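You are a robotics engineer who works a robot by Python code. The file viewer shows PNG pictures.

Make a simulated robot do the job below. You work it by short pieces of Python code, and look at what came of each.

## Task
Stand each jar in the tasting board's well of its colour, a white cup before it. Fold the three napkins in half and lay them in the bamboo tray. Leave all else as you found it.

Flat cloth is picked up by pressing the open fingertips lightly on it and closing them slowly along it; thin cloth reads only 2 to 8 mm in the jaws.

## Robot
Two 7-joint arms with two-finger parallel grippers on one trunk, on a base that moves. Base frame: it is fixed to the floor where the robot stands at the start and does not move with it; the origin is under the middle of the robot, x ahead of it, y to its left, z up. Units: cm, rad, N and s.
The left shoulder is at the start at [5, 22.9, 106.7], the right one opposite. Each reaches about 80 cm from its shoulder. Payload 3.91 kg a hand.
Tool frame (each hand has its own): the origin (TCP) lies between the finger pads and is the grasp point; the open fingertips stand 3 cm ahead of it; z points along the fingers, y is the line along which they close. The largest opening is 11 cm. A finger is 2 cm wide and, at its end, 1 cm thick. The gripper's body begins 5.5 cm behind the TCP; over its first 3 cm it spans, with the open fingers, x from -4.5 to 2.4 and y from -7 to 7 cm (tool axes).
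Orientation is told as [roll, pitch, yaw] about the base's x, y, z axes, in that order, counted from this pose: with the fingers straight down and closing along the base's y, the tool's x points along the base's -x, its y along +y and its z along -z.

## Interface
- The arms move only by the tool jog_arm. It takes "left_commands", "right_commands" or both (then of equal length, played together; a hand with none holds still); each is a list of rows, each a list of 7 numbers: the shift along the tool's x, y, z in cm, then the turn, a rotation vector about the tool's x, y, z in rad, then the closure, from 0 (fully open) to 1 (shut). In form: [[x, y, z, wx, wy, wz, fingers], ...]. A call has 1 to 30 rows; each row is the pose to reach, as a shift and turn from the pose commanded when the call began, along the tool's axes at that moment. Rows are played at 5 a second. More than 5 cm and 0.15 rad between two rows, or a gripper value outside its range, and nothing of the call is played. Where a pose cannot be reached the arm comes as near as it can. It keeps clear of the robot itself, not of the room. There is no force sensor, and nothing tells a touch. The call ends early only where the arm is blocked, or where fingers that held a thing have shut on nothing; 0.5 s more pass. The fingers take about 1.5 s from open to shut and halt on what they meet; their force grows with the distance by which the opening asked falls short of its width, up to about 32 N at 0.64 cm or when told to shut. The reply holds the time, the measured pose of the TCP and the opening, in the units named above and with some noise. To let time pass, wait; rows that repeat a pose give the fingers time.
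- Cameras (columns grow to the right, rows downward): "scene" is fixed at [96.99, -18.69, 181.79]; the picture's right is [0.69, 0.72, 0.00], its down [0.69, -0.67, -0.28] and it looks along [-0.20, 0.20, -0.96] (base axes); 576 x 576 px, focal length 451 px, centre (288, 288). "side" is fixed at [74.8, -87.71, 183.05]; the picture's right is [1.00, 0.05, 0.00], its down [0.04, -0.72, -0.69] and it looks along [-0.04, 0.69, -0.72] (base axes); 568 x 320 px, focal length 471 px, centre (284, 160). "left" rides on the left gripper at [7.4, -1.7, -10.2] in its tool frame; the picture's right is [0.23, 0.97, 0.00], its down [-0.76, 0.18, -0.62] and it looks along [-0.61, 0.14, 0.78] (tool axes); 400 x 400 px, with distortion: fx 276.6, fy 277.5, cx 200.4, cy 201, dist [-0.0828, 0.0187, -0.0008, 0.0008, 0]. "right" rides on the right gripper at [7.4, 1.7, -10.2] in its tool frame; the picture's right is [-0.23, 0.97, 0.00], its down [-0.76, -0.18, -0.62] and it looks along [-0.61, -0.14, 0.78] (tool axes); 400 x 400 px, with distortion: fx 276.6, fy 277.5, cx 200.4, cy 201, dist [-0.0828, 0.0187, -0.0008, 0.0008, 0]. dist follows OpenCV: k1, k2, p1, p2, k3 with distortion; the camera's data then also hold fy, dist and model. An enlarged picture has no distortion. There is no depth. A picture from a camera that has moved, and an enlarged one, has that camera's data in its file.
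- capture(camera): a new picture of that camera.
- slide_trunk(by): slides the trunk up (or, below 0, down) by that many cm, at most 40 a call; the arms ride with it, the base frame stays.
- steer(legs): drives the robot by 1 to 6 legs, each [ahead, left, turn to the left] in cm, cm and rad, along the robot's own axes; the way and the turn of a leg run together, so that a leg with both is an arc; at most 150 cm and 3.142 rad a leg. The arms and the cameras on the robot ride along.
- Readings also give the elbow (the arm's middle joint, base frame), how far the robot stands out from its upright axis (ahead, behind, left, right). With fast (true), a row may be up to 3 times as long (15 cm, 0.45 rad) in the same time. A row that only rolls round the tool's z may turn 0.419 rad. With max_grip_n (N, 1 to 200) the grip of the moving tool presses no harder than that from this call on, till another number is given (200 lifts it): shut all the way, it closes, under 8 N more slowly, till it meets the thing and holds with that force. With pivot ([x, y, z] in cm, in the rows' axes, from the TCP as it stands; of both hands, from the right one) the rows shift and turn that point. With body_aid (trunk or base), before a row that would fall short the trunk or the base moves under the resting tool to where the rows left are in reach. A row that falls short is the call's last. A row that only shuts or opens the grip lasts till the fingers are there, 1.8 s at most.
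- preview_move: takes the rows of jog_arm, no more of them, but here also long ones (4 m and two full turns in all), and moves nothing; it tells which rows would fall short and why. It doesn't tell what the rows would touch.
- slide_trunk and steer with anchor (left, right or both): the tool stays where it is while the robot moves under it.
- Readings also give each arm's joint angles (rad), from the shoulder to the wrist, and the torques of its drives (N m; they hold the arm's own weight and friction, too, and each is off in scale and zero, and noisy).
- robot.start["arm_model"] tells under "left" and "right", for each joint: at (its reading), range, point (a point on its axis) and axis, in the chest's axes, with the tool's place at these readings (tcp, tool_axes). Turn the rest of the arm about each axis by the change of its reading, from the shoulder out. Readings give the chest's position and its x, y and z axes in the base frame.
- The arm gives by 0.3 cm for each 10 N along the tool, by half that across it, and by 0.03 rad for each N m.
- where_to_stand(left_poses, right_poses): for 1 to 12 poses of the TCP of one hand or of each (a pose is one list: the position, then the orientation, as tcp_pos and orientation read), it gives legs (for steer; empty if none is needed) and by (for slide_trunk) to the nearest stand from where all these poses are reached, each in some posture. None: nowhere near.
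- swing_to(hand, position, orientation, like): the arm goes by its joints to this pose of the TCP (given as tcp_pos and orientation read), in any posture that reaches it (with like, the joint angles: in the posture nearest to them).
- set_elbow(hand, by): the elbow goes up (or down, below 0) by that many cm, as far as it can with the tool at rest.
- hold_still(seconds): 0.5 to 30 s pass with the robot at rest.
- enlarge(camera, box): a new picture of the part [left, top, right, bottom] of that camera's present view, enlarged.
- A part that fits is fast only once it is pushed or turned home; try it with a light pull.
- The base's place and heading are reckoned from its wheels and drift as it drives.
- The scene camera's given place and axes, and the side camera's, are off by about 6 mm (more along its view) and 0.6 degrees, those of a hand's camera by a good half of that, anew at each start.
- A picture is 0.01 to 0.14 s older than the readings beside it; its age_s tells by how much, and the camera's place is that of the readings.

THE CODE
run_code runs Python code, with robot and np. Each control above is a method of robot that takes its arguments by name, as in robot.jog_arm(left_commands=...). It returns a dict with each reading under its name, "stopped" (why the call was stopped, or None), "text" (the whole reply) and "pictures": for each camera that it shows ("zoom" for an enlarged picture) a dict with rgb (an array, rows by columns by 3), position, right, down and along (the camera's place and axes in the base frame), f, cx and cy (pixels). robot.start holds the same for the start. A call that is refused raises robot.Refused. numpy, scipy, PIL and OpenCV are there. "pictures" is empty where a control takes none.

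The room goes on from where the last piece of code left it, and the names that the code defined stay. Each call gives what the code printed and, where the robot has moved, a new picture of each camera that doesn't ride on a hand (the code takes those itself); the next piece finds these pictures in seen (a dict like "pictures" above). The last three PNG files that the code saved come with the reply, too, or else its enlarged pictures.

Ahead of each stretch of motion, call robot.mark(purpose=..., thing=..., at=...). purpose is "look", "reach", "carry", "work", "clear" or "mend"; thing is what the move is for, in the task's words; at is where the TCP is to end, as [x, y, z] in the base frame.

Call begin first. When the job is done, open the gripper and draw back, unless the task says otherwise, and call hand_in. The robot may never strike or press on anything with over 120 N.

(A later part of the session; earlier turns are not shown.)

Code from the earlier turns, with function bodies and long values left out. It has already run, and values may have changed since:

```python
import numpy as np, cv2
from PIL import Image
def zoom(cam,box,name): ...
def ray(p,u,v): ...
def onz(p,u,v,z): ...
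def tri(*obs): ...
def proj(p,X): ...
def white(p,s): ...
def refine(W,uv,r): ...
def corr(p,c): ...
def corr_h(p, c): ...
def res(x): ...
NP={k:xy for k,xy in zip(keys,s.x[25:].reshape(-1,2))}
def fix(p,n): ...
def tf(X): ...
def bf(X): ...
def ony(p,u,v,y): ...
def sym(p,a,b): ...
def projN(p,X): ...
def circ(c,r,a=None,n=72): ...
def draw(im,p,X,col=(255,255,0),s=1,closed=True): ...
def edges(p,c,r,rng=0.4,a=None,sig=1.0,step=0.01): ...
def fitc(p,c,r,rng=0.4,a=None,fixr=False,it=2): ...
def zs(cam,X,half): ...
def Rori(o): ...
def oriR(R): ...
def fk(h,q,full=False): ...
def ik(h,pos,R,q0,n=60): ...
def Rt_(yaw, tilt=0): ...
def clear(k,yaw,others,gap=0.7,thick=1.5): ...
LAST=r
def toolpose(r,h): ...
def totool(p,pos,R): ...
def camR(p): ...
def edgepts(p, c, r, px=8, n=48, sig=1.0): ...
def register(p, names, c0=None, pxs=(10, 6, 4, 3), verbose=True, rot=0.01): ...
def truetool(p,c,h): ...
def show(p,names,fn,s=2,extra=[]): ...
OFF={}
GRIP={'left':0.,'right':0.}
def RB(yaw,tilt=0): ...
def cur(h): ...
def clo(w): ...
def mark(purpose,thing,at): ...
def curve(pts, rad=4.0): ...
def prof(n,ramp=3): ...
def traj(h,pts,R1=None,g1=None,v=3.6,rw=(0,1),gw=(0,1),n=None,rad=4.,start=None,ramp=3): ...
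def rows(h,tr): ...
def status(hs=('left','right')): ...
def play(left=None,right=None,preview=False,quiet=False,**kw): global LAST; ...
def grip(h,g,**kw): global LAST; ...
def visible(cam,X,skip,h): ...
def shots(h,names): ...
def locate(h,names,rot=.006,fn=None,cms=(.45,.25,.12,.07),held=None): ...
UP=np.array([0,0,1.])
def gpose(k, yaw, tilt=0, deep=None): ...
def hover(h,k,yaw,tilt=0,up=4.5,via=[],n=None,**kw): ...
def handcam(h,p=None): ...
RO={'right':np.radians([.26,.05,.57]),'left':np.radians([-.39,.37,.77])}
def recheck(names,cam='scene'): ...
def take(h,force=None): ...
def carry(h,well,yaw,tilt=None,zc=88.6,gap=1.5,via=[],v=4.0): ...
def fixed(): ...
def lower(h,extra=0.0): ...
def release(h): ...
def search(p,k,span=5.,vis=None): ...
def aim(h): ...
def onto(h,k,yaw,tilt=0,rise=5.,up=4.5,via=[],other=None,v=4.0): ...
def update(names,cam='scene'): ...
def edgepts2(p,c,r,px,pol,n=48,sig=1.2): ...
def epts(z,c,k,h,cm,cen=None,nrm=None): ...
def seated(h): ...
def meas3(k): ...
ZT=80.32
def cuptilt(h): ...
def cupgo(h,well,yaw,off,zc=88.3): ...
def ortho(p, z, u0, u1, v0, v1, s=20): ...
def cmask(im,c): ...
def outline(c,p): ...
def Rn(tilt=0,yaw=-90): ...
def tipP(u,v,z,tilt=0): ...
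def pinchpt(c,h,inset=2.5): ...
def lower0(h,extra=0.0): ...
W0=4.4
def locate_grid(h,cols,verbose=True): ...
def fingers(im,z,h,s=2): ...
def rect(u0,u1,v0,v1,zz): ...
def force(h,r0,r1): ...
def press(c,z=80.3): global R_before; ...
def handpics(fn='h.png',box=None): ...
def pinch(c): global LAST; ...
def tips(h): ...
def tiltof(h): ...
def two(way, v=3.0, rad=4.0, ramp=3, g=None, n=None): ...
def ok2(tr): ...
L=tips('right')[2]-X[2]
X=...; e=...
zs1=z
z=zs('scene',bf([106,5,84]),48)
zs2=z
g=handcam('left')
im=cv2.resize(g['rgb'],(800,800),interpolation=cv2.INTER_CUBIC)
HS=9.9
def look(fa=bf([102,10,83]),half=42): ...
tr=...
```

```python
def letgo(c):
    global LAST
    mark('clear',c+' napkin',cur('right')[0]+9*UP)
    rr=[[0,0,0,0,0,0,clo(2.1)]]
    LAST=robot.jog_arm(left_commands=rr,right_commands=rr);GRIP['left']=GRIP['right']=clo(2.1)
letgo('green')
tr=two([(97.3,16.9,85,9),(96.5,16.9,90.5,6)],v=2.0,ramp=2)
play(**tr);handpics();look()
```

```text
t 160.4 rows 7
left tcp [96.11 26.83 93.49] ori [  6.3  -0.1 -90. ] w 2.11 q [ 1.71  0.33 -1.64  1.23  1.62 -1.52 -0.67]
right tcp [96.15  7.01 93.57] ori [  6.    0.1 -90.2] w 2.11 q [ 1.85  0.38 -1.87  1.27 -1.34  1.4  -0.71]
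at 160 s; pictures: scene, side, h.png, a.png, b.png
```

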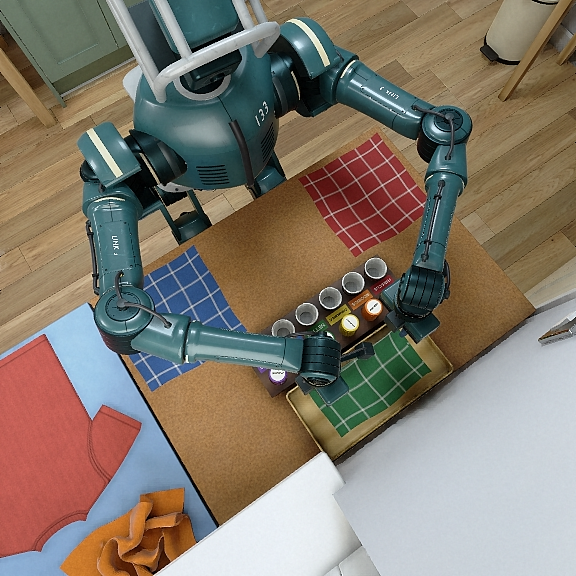

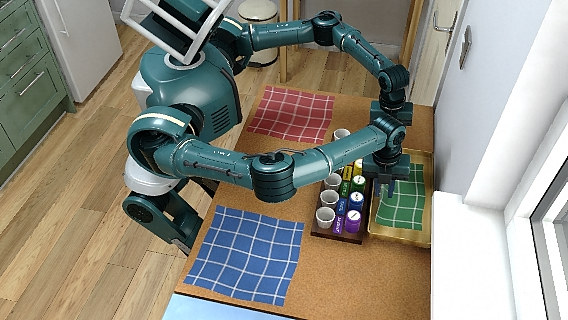

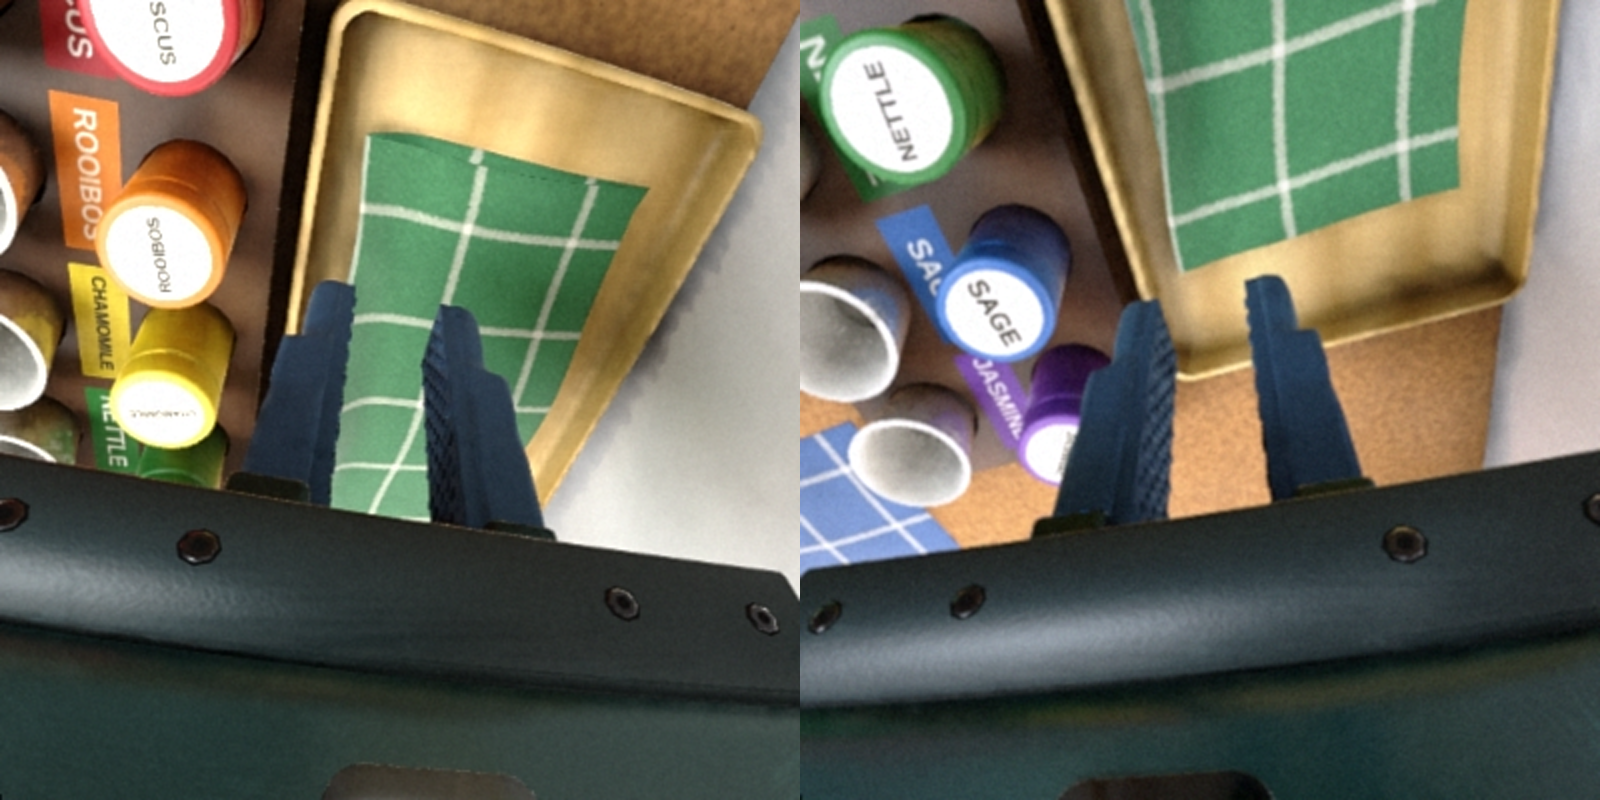

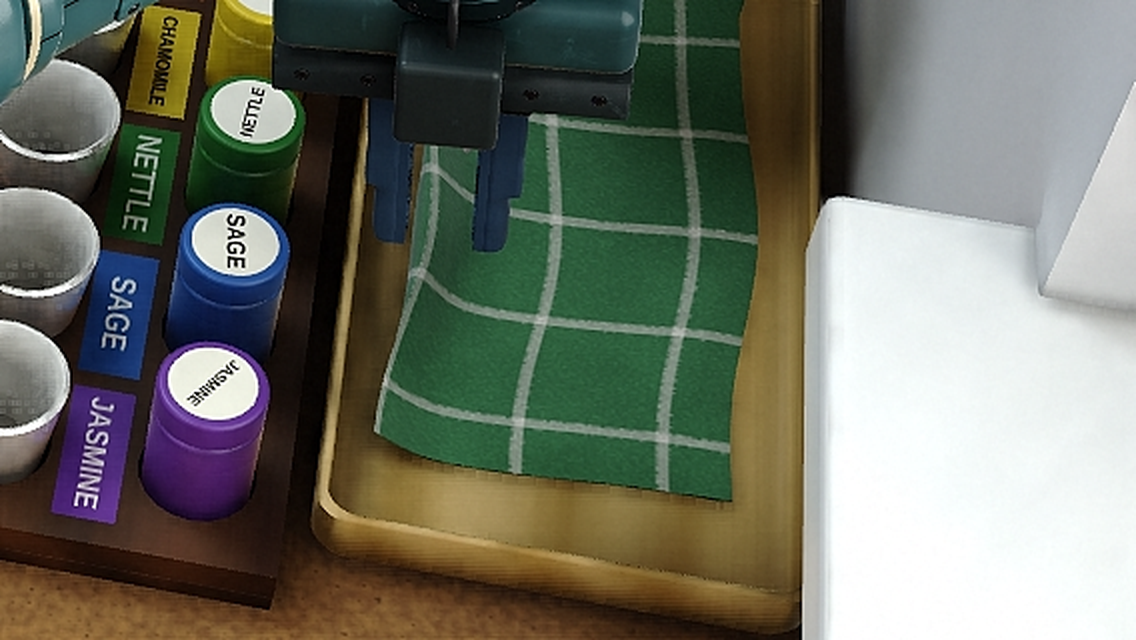

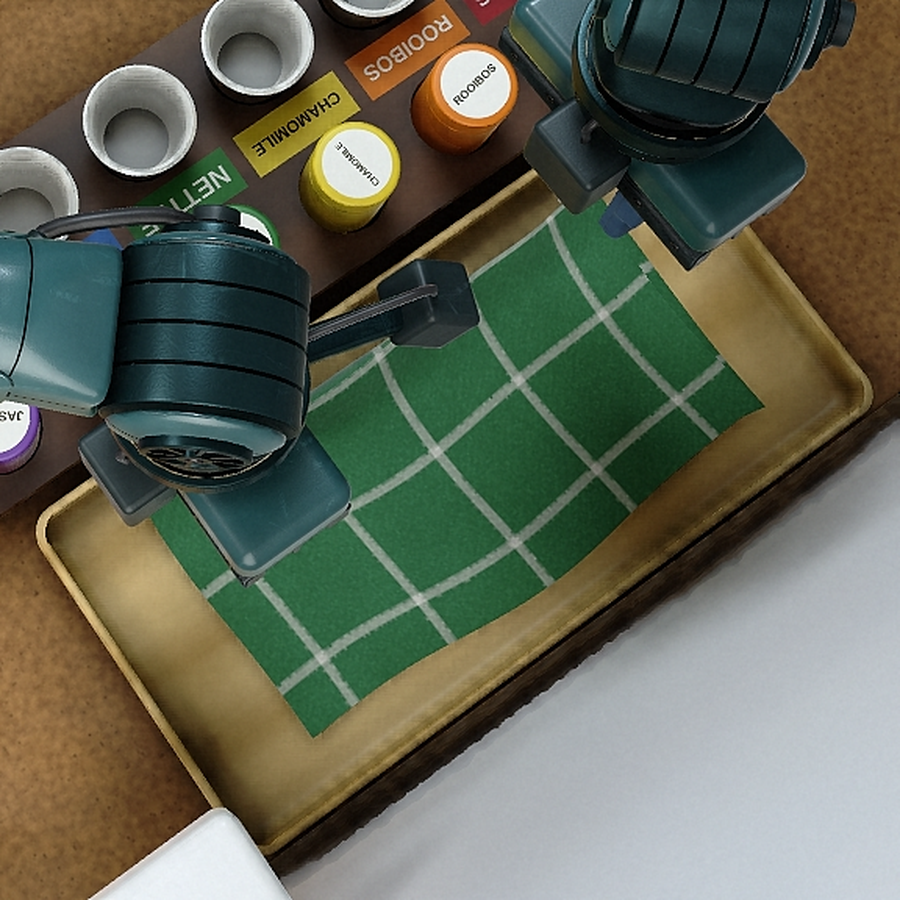

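```python
z1,z2=look()
for n,a,b in(('mid fold',(432,166),(380,352)),('cross',(694,231),(513,542)),('cross2',(556,219),(436,451)),('corner',(732,500),(314,737)),('crossR',(663,440),(321,657))):
    X,e=tri((z1,a[0]/2,a[1]/2),(z2,b[0]*.64,b[1]*.64));print(n,tf(X),np.array(e))
RO['right']=np.radians([.2,.1,.5]);g=handcam('right')
for n,a,b in(('fold R',(377,432),(383,272)),('fold 0',(386,381),(373,222)),('fold 1',(418,271),(357,86))):
    X,e=tri((z1,a[0]/2,a[1]/2),(g,b[0]/2,b[1]/2));print(n,tf(X),np.array(e))
print(tf(onz(z2,764*.64,407*.64,81)))
```

```text
mid fold [96.68 16.95 82.34] [0.03 0.03]
cross [106.47  17.06  81.06] [0.02 0.02]
cross2 [101.5   16.68  80.88] [0.02 0.02]
corner [108.12   5.2   80.92] [0.03 0.03]
crossR [105.7    7.38  80.78] [0.06 0.06]
fold R [95.85  4.66 81.86] [0.01 0.01]
fold 0 [95.96  6.86 81.98] [0.02 0.02]
fold 1 [96.62 11.72 82.44] [0.02 0.02]
[108.09  29.75  81.  ]
at 160 s; pictures: a.png, b.png
```

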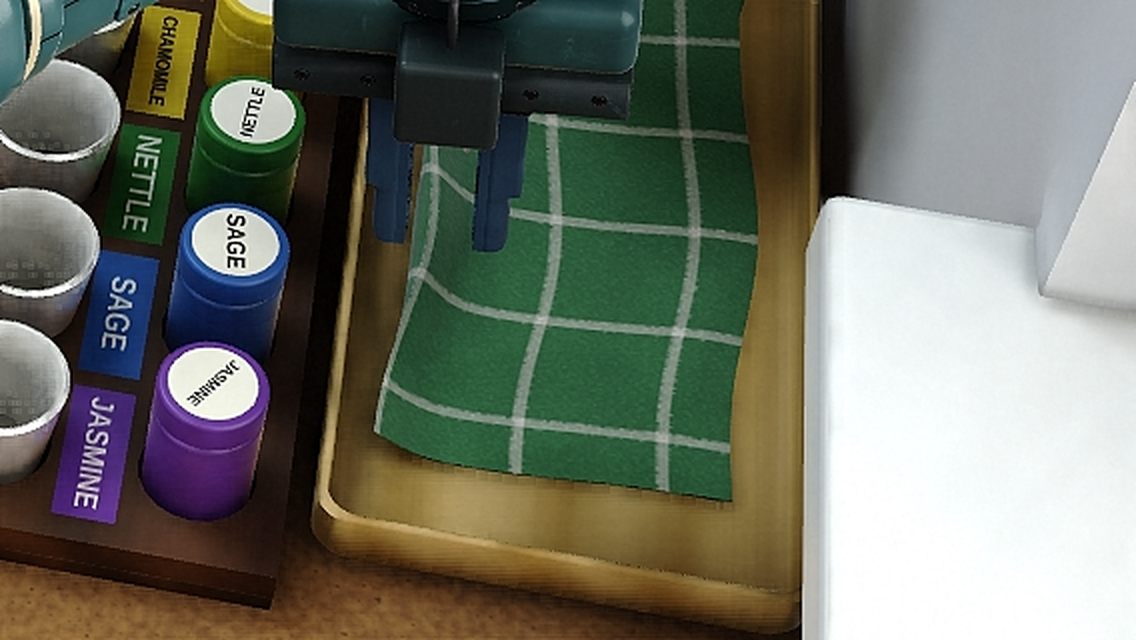

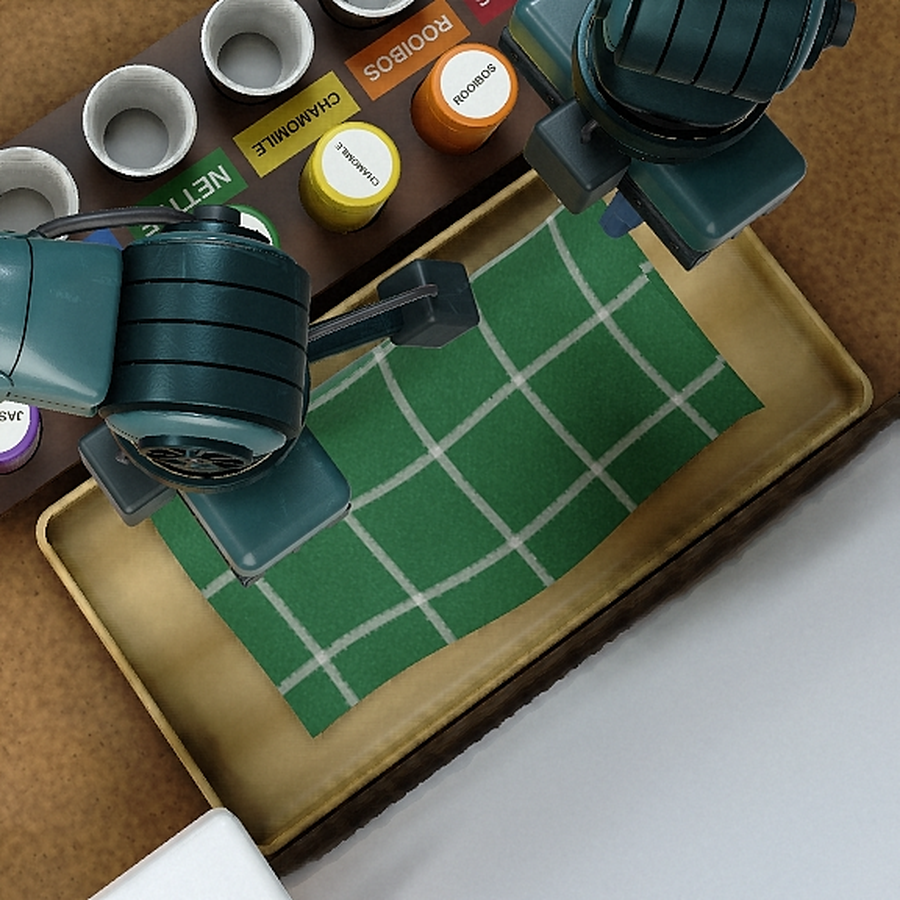

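```python
def tonapkin(c,offs,way,v=4.0):
    tr={}
    for h in offs: OFF[h]=np.array(offs[h],float)
    for n in range(8,31):
        try:
            for h in('left','right'):
                u,vv=pinchpt(c,h);p,R=tipP(u,vv,ZT+4.6);p0=cur(h)[0]
                pts=[np.r_[(p0+(p-p0)*f)[:2],z+3] for f,z in way]+[p]
                tr[h]=traj(h,pts,R,clo(W0),n=n,rw=(0,.8),gw=(.1,.6),rad=5)
            st=max(np.linalg.norm(np.diff([cur(h)[0]]+[x[0] for x in tr[h]],axis=0),axis=1).max() for h in tr)
            if st<=v: break
        except Exception as e: print(e)
    if ok2(tr):
        mark('reach',c+' napkin',tr['right'][-1][0]-4.6*UP);play(**tr);return True
def gridview():
    ims=[]
    for h in('left','right'):
        p=robot.capture(camera=h)['pictures'][h];g=handcam(h,p);im=cv2.resize(p['rgb'],(800,800),interpolation=cv2.INTER_CUBIC)
        for k,xy in NP.items():
            X=np.r_[xy,80.43];d=X-g['position']
            if d@g['along']>.66*np.linalg.norm(d) and k[0] in LEFTN:
                uv=projN(g,X)[0]*2+.5;cv2.circle(im,(int(uv[0]),int(uv[1])),3,(255,255,0),-1)
        ims.append(im)
    Image.fromarray(np.hstack(ims)).save('h.png')
LEFTN=['blue','red']
if tonapkin('blue',{'left':[.95,.05,.57],'right':[.85,.2,.6]},[(.12,91.8),(.72,91.8)]):
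    RO['left']=np.radians([0,0,.45]);RO['right']=np.radians([.3,0,.45])
    gridview()
    locate_grid('left',['blue']);locate_grid('right',['blue']);status()
    z=zs('scene',bf([102,17,82]),90);Image.fromarray(z['rgb']).resize((900,900),Image.LANCZOS).save('b.png')
```

```text
t 163.6 rows 14
left tcp [65.2  -1.27 87.96] ori [  0.1  -0.1 -89.7] w 4.29 q [ 1.69 -0.38 -1.66  1.51  1.69 -1.44  0.32]
right tcp [ 64.75 -21.4   87.8 ] ori [  0.1   0.2 -89.7] w 4.25 q [ 2.09  1.9  -2.02  2.38 -1.64  1.72 -1.05]
grid left 8 rms 0.4 off [1.13 0.07 0.56] change [ 0.18  0.02 -0.01] rot [-0.01  0.02  0.43]
grid right 9 rms 0.38 off [1.08 0.32 0.66] change [0.23 0.12 0.06] rot [ 0.31 -0.08  0.42]
left tcp [65.37 -1.22 87.95] ori [  0.1  -0.1 -89.7] w 4.29 q [ 1.69 -0.38 -1.66  1.51  1.69 -1.44  0.32]
right tcp [ 64.95 -21.24  87.86] ori [  0.1   0.2 -89.7] w 4.25 q [ 2.09  1.9  -2.02  2.38 -1.64  1.72 -1.05]
at 164 s; pictures: scene, side, h.png, b.png
```

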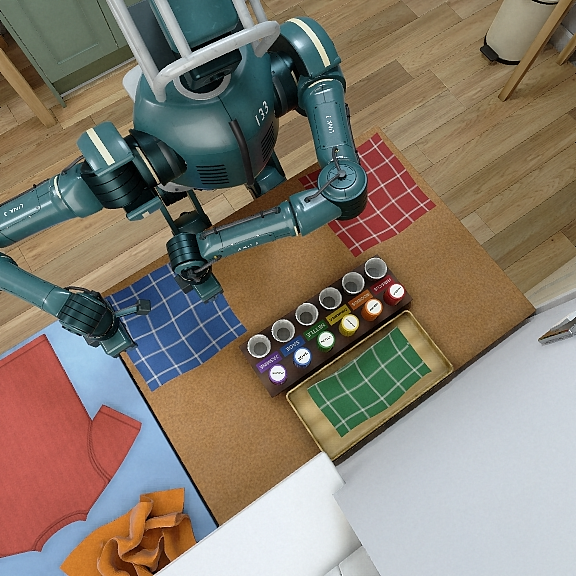

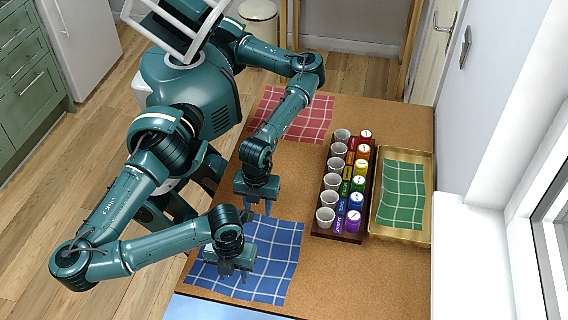

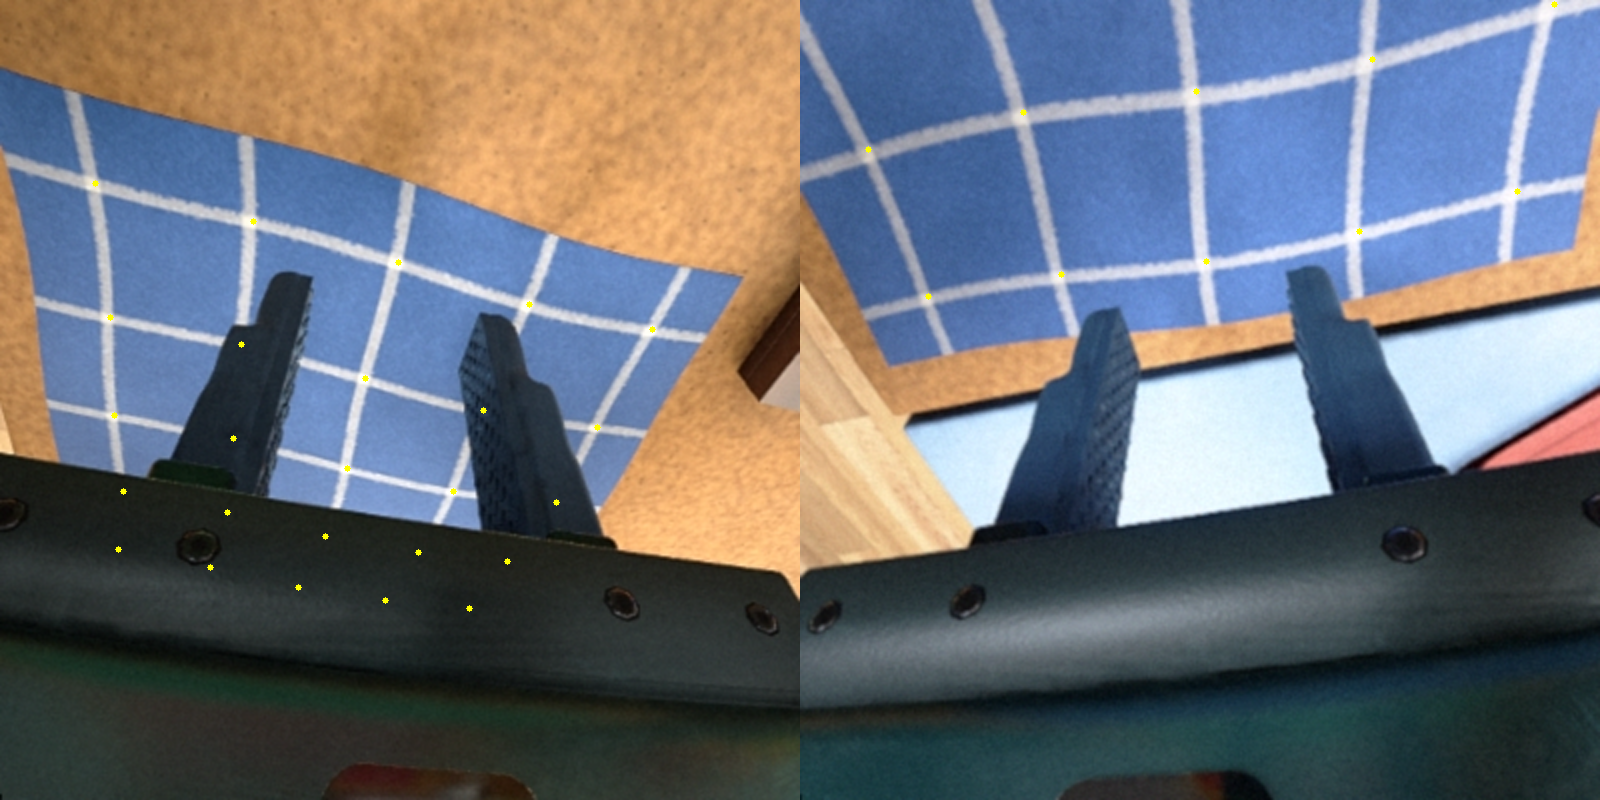

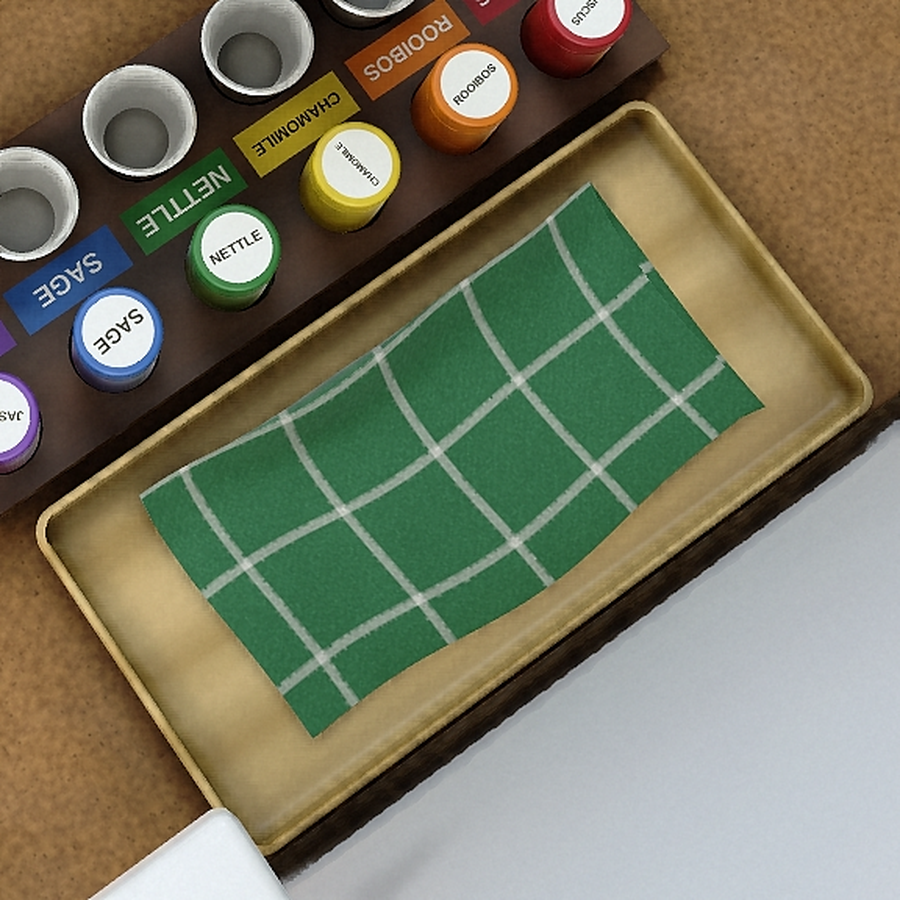

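```python
def press_ok(c):
    tr={h:[(*tipP(*pinchpt(c,h),z),GRIP[h]) for z in(83,80.3)] for h in('left','right')}
    if not ok2(tr): return False
    press(c,80.3);lag=[tips(h)[2]-80.3 for h in('left','right')];print(lag)
    return all(.13<x<.5 for x in lag)
if press_ok('blue'):
    handpics('h0.png');pinch('blue');handpics()
```

```text
t 165.0 rows 6
left tcp [65.24 -1.2  83.59] ori [ -0.1   0.1 -90.2] w 4.29 q [ 1.61 -0.4  -1.75  1.5   1.63 -1.38  0.31]
right tcp [ 64.67 -21.33  83.58] ori [  0.    0.  -90.1] w 4.25 q [ 2.    1.9  -2.12  2.37 -1.77  1.57 -1.06]
left lag [0.05 0.04 0.29] F [1.8  4.26 8.51] [-1.66 -2.38 -1.8   0.    0.14  0.44  0.08]
right lag [-0.01  0.02  0.28] F [ 1.54 -1.07  9.8 ] [-2.11  1.96 -2.68  0.2  -0.01 -0.48  0.09]
[np.float64(0.2916500783962874), np.float64(0.28309268107202)]
168.3 None
left tcp [65.33 -1.28 83.59] ori [  0.1   0.1 -90. ] w 0.18 q [ 1.61 -0.4  -1.75  1.5   1.62 -1.38  0.31]
right tcp [ 64.6  -21.32  83.57] ori [ -0.1   0.  -90. ] w 0.22 q [ 2.02  1.91 -2.14  2.37 -1.77  1.58 -1.06]
at 168 s; pictures: scene, side, h0.png, h.png
```

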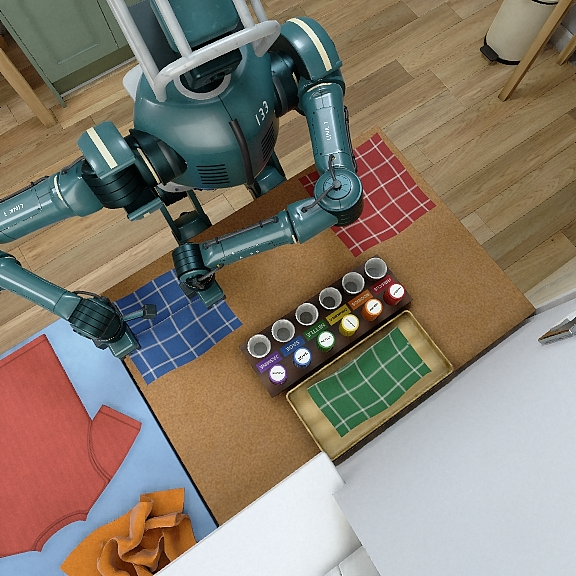

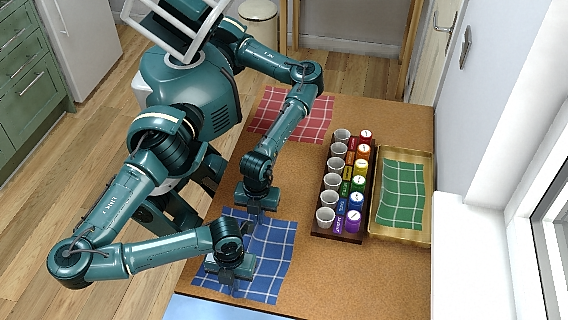

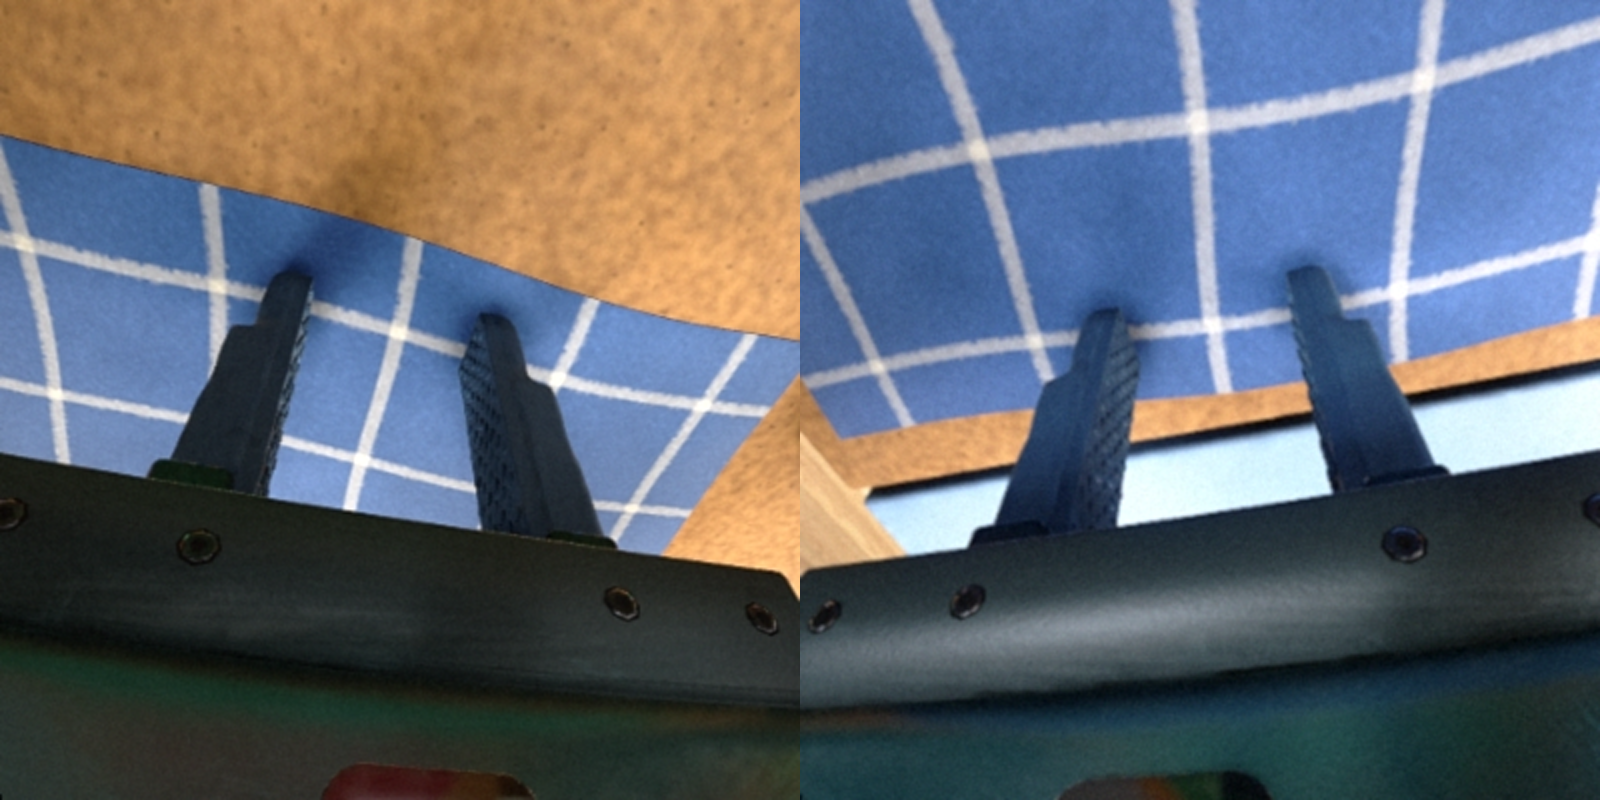

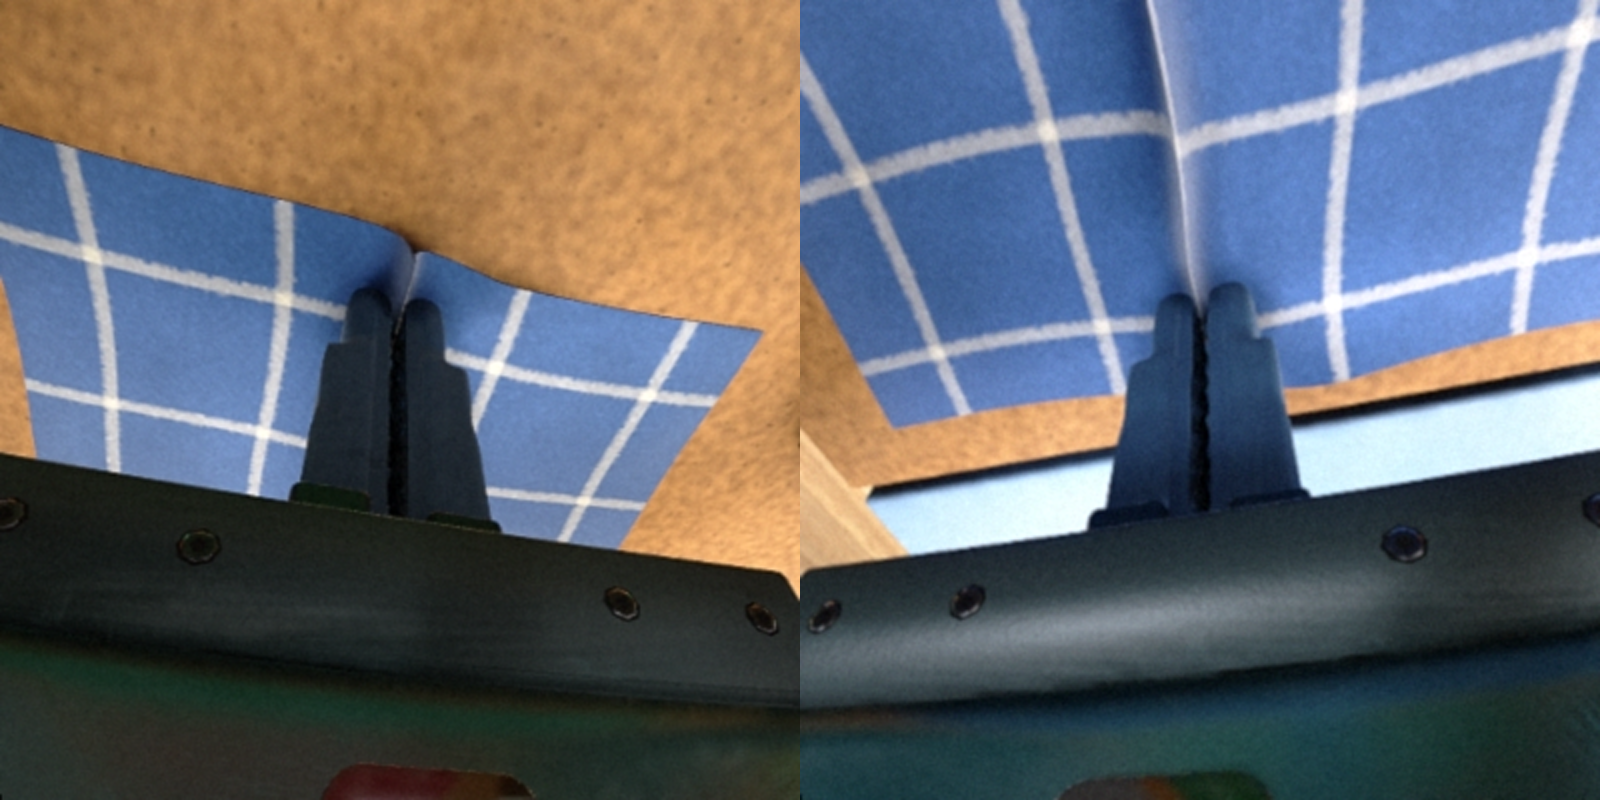

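```python
def liftcarry(c,zfloor,vshift):
    global HS
    a,b=tips('left'),tips('right');HS=np.linalg.norm((a-b)[:2])/2-.08;vm=(a[1]+b[1])/2;um=(a[0]+b[0])/2;print(a,b,HS)
    tr=two([(um+.3,vm,95,0),(um+4,vm+vshift,101.5,0)],v=2.6,rad=6)
    if not ok2(tr): return
    mark('work',c+' napkin',tr['right'][-1][0]);r=play(**tr);handpics('h0.png')
    if r['stopped'] or min(LAST['left_width'],LAST['right_width'])<.1: return
    # the napkin must show hanging between the hands
    z=zs('scene',(cur('left')[0]+cur('right')[0])/2-8*UP,70);Image.fromarray(z['rgb']).save('c.png')
    return True
def totray(c,zfloor):
    OFF['left']=np.array([.58,.08,.6]);OFF['right']=np.array([.5,.28,.69])
    tr=two([(92,16.9,102.5,16),(100,16.9,102,23),(107.3,16.9,zfloor+11.1+1.7,29)],v=3.3,rad=7,ramp=4)
    if ok2(tr):
        mark('carry',c+' napkin',tr['right'][-1][0]);play(**tr);print(tips('left'),tips('right'));handpics();return look(bf([103,12,86]),50)
if liftcarry('blue',81.0,3): zz=totray('blue',81.0)
```

```text
[65.34 -1.27 80.59] [ 64.6  -21.32  80.57] 9.9479997835615
t 171.2 rows 12
left tcp [ 69.05   1.63 104.26] ori [ -0.7   0.2 -89.9] w 0.18 q [ 1.97 -0.26 -1.41  1.4   1.96 -1.69  0.14]
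right tcp [ 69.16 -18.27 104.26] ori [  0.   -0.1 -90.1] w 0.22 q [ 2.25  1.5  -1.67  2.16 -1.19  2.01 -0.82]
t 175.9 rows 20
left tcp [106.01  26.66  96.45] ori [ 29.2   0.  -90.4] w 0.18 q [ 1.71  0.25 -1.64  1.05  1.33 -1.26 -0.73]
right tcp [105.85   6.87  96.36] ori [ 29.    0.1 -90. ] w 0.22 q [ 1.82  0.32 -1.85  1.11 -1.64  1.15 -0.72]
[107.47  26.65  93.83] [107.3    6.87  93.74]
at 176 s; pictures: scene, side, h.png, a.png, b.png
```

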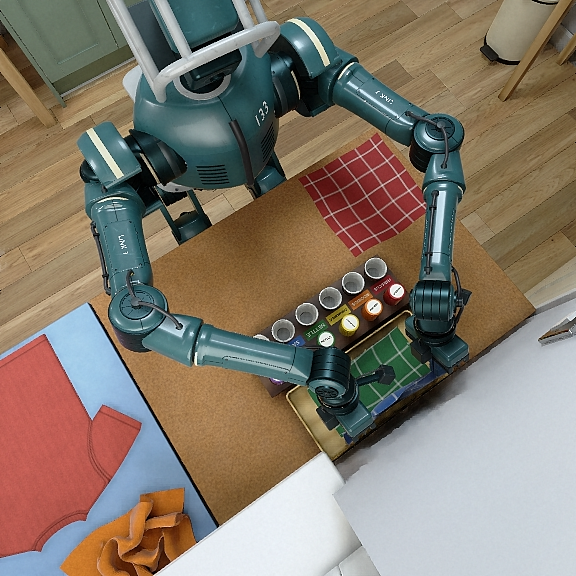

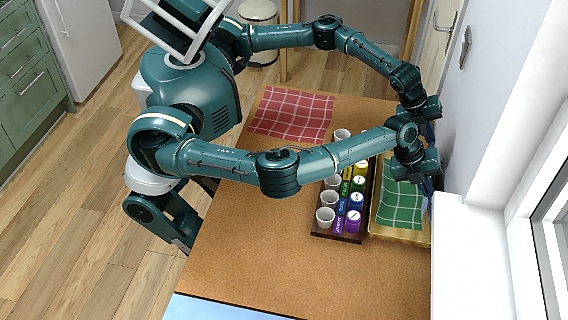

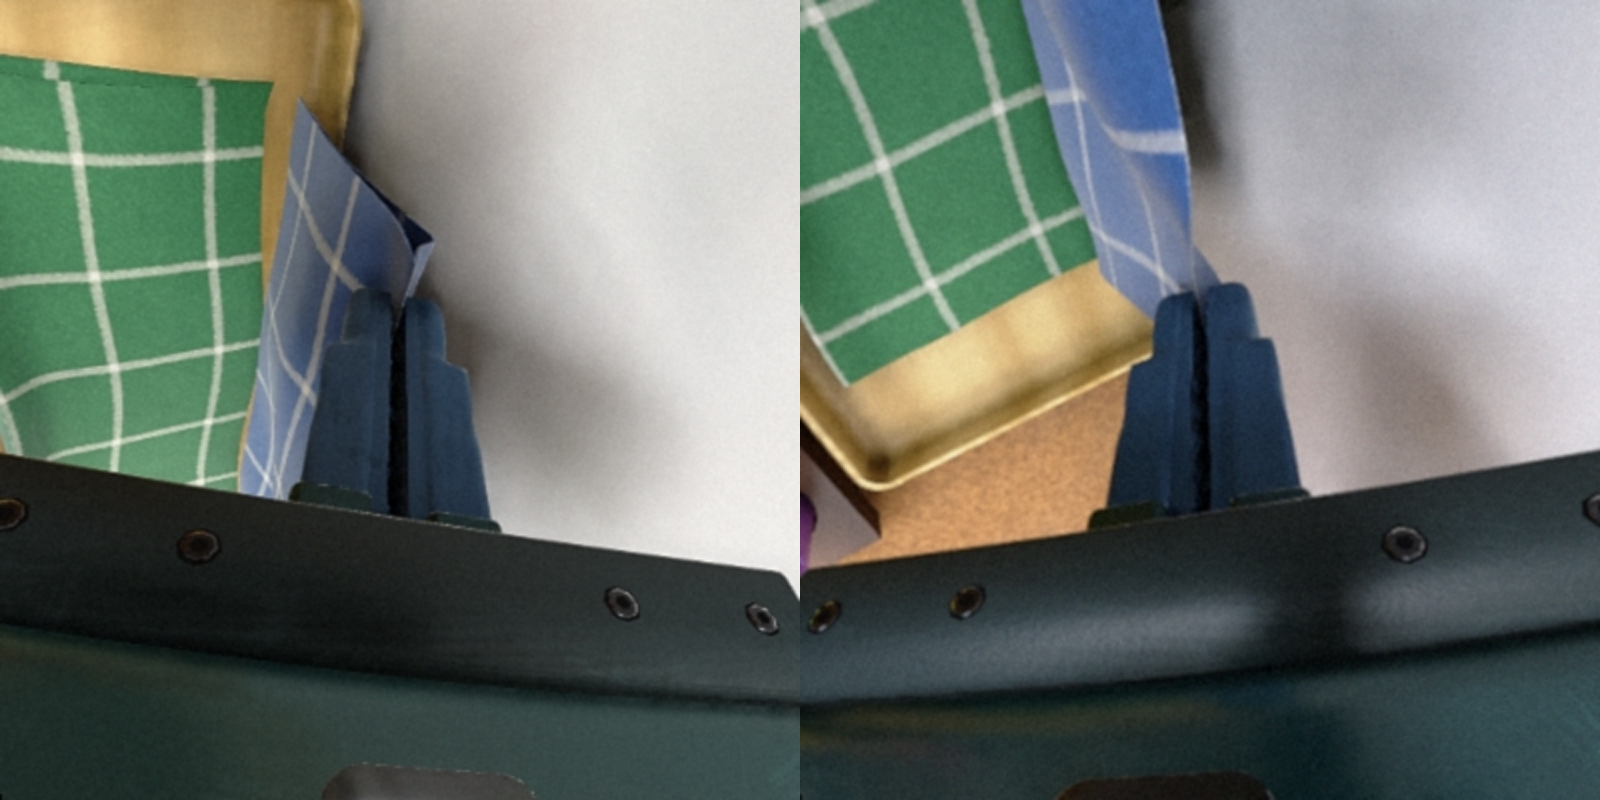

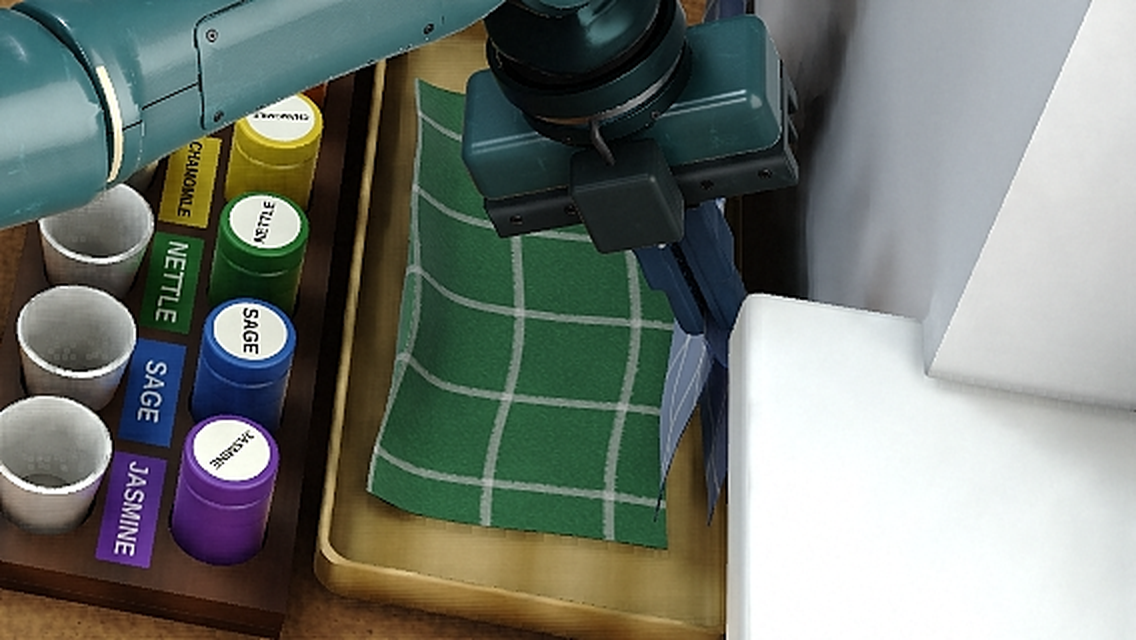

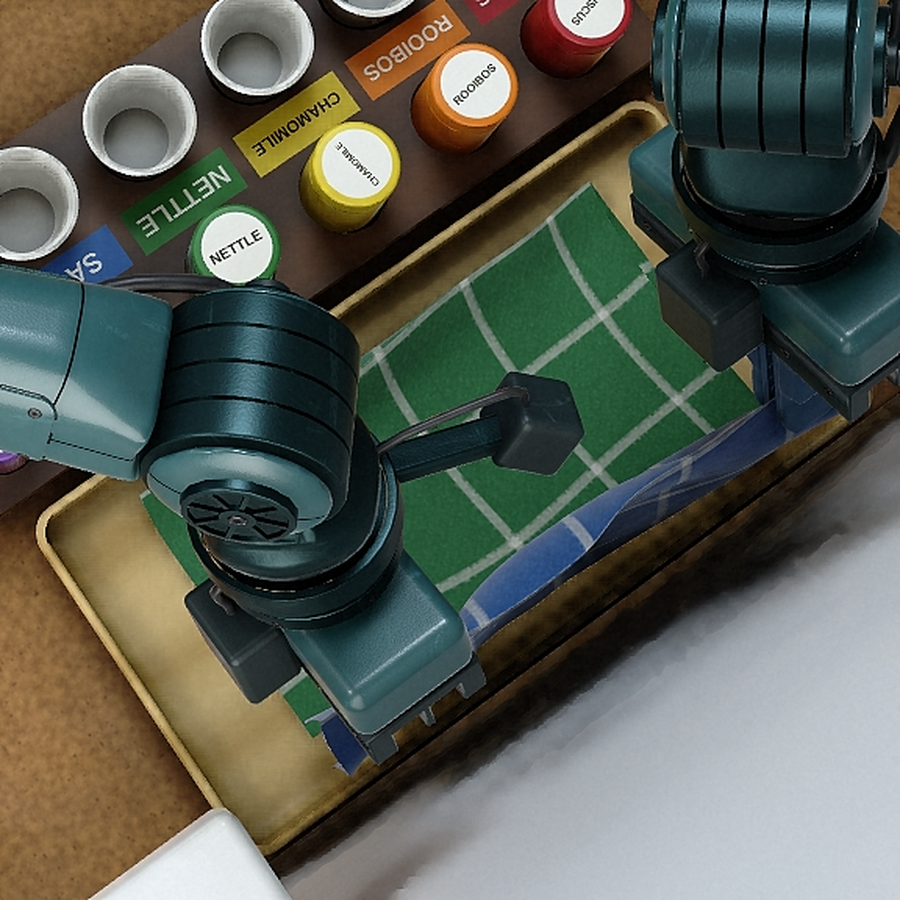

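```python
HS=9.9
tr=two([(107.7,16.9,92.5,28),(105.9,16.9,91.2,25),(102.4,16.9,88.1,20),(99.4,16.9,84.8,14),(97.2,16.9,81.8,10)],v=1.25,rad=1.0,ramp=2)
if ok2(tr):
    mark('carry','blue napkin',tr['right'][-1][0]);R_before=LAST;play(**tr);print(tips('left'),tips('right'))
    handpics();look()
```

```text
t 179.6 rows 15
left tcp [96.73 26.71 84.76] ori [ 10.2  -0.1 -89.8] w 0.18 q [ 1.55  0.34 -1.67  1.28  1.44 -1.36 -0.61]
right tcp [96.6   6.96 84.77] ori [ 10.   -0.1 -90. ] w 0.22 q [ 1.68  0.39 -1.88  1.32 -1.55  1.23 -0.63]
[97.27 26.71 81.81] [97.13  6.96 81.82]
at 180 s; pictures: scene, side, h.png, a.png, b.png
```

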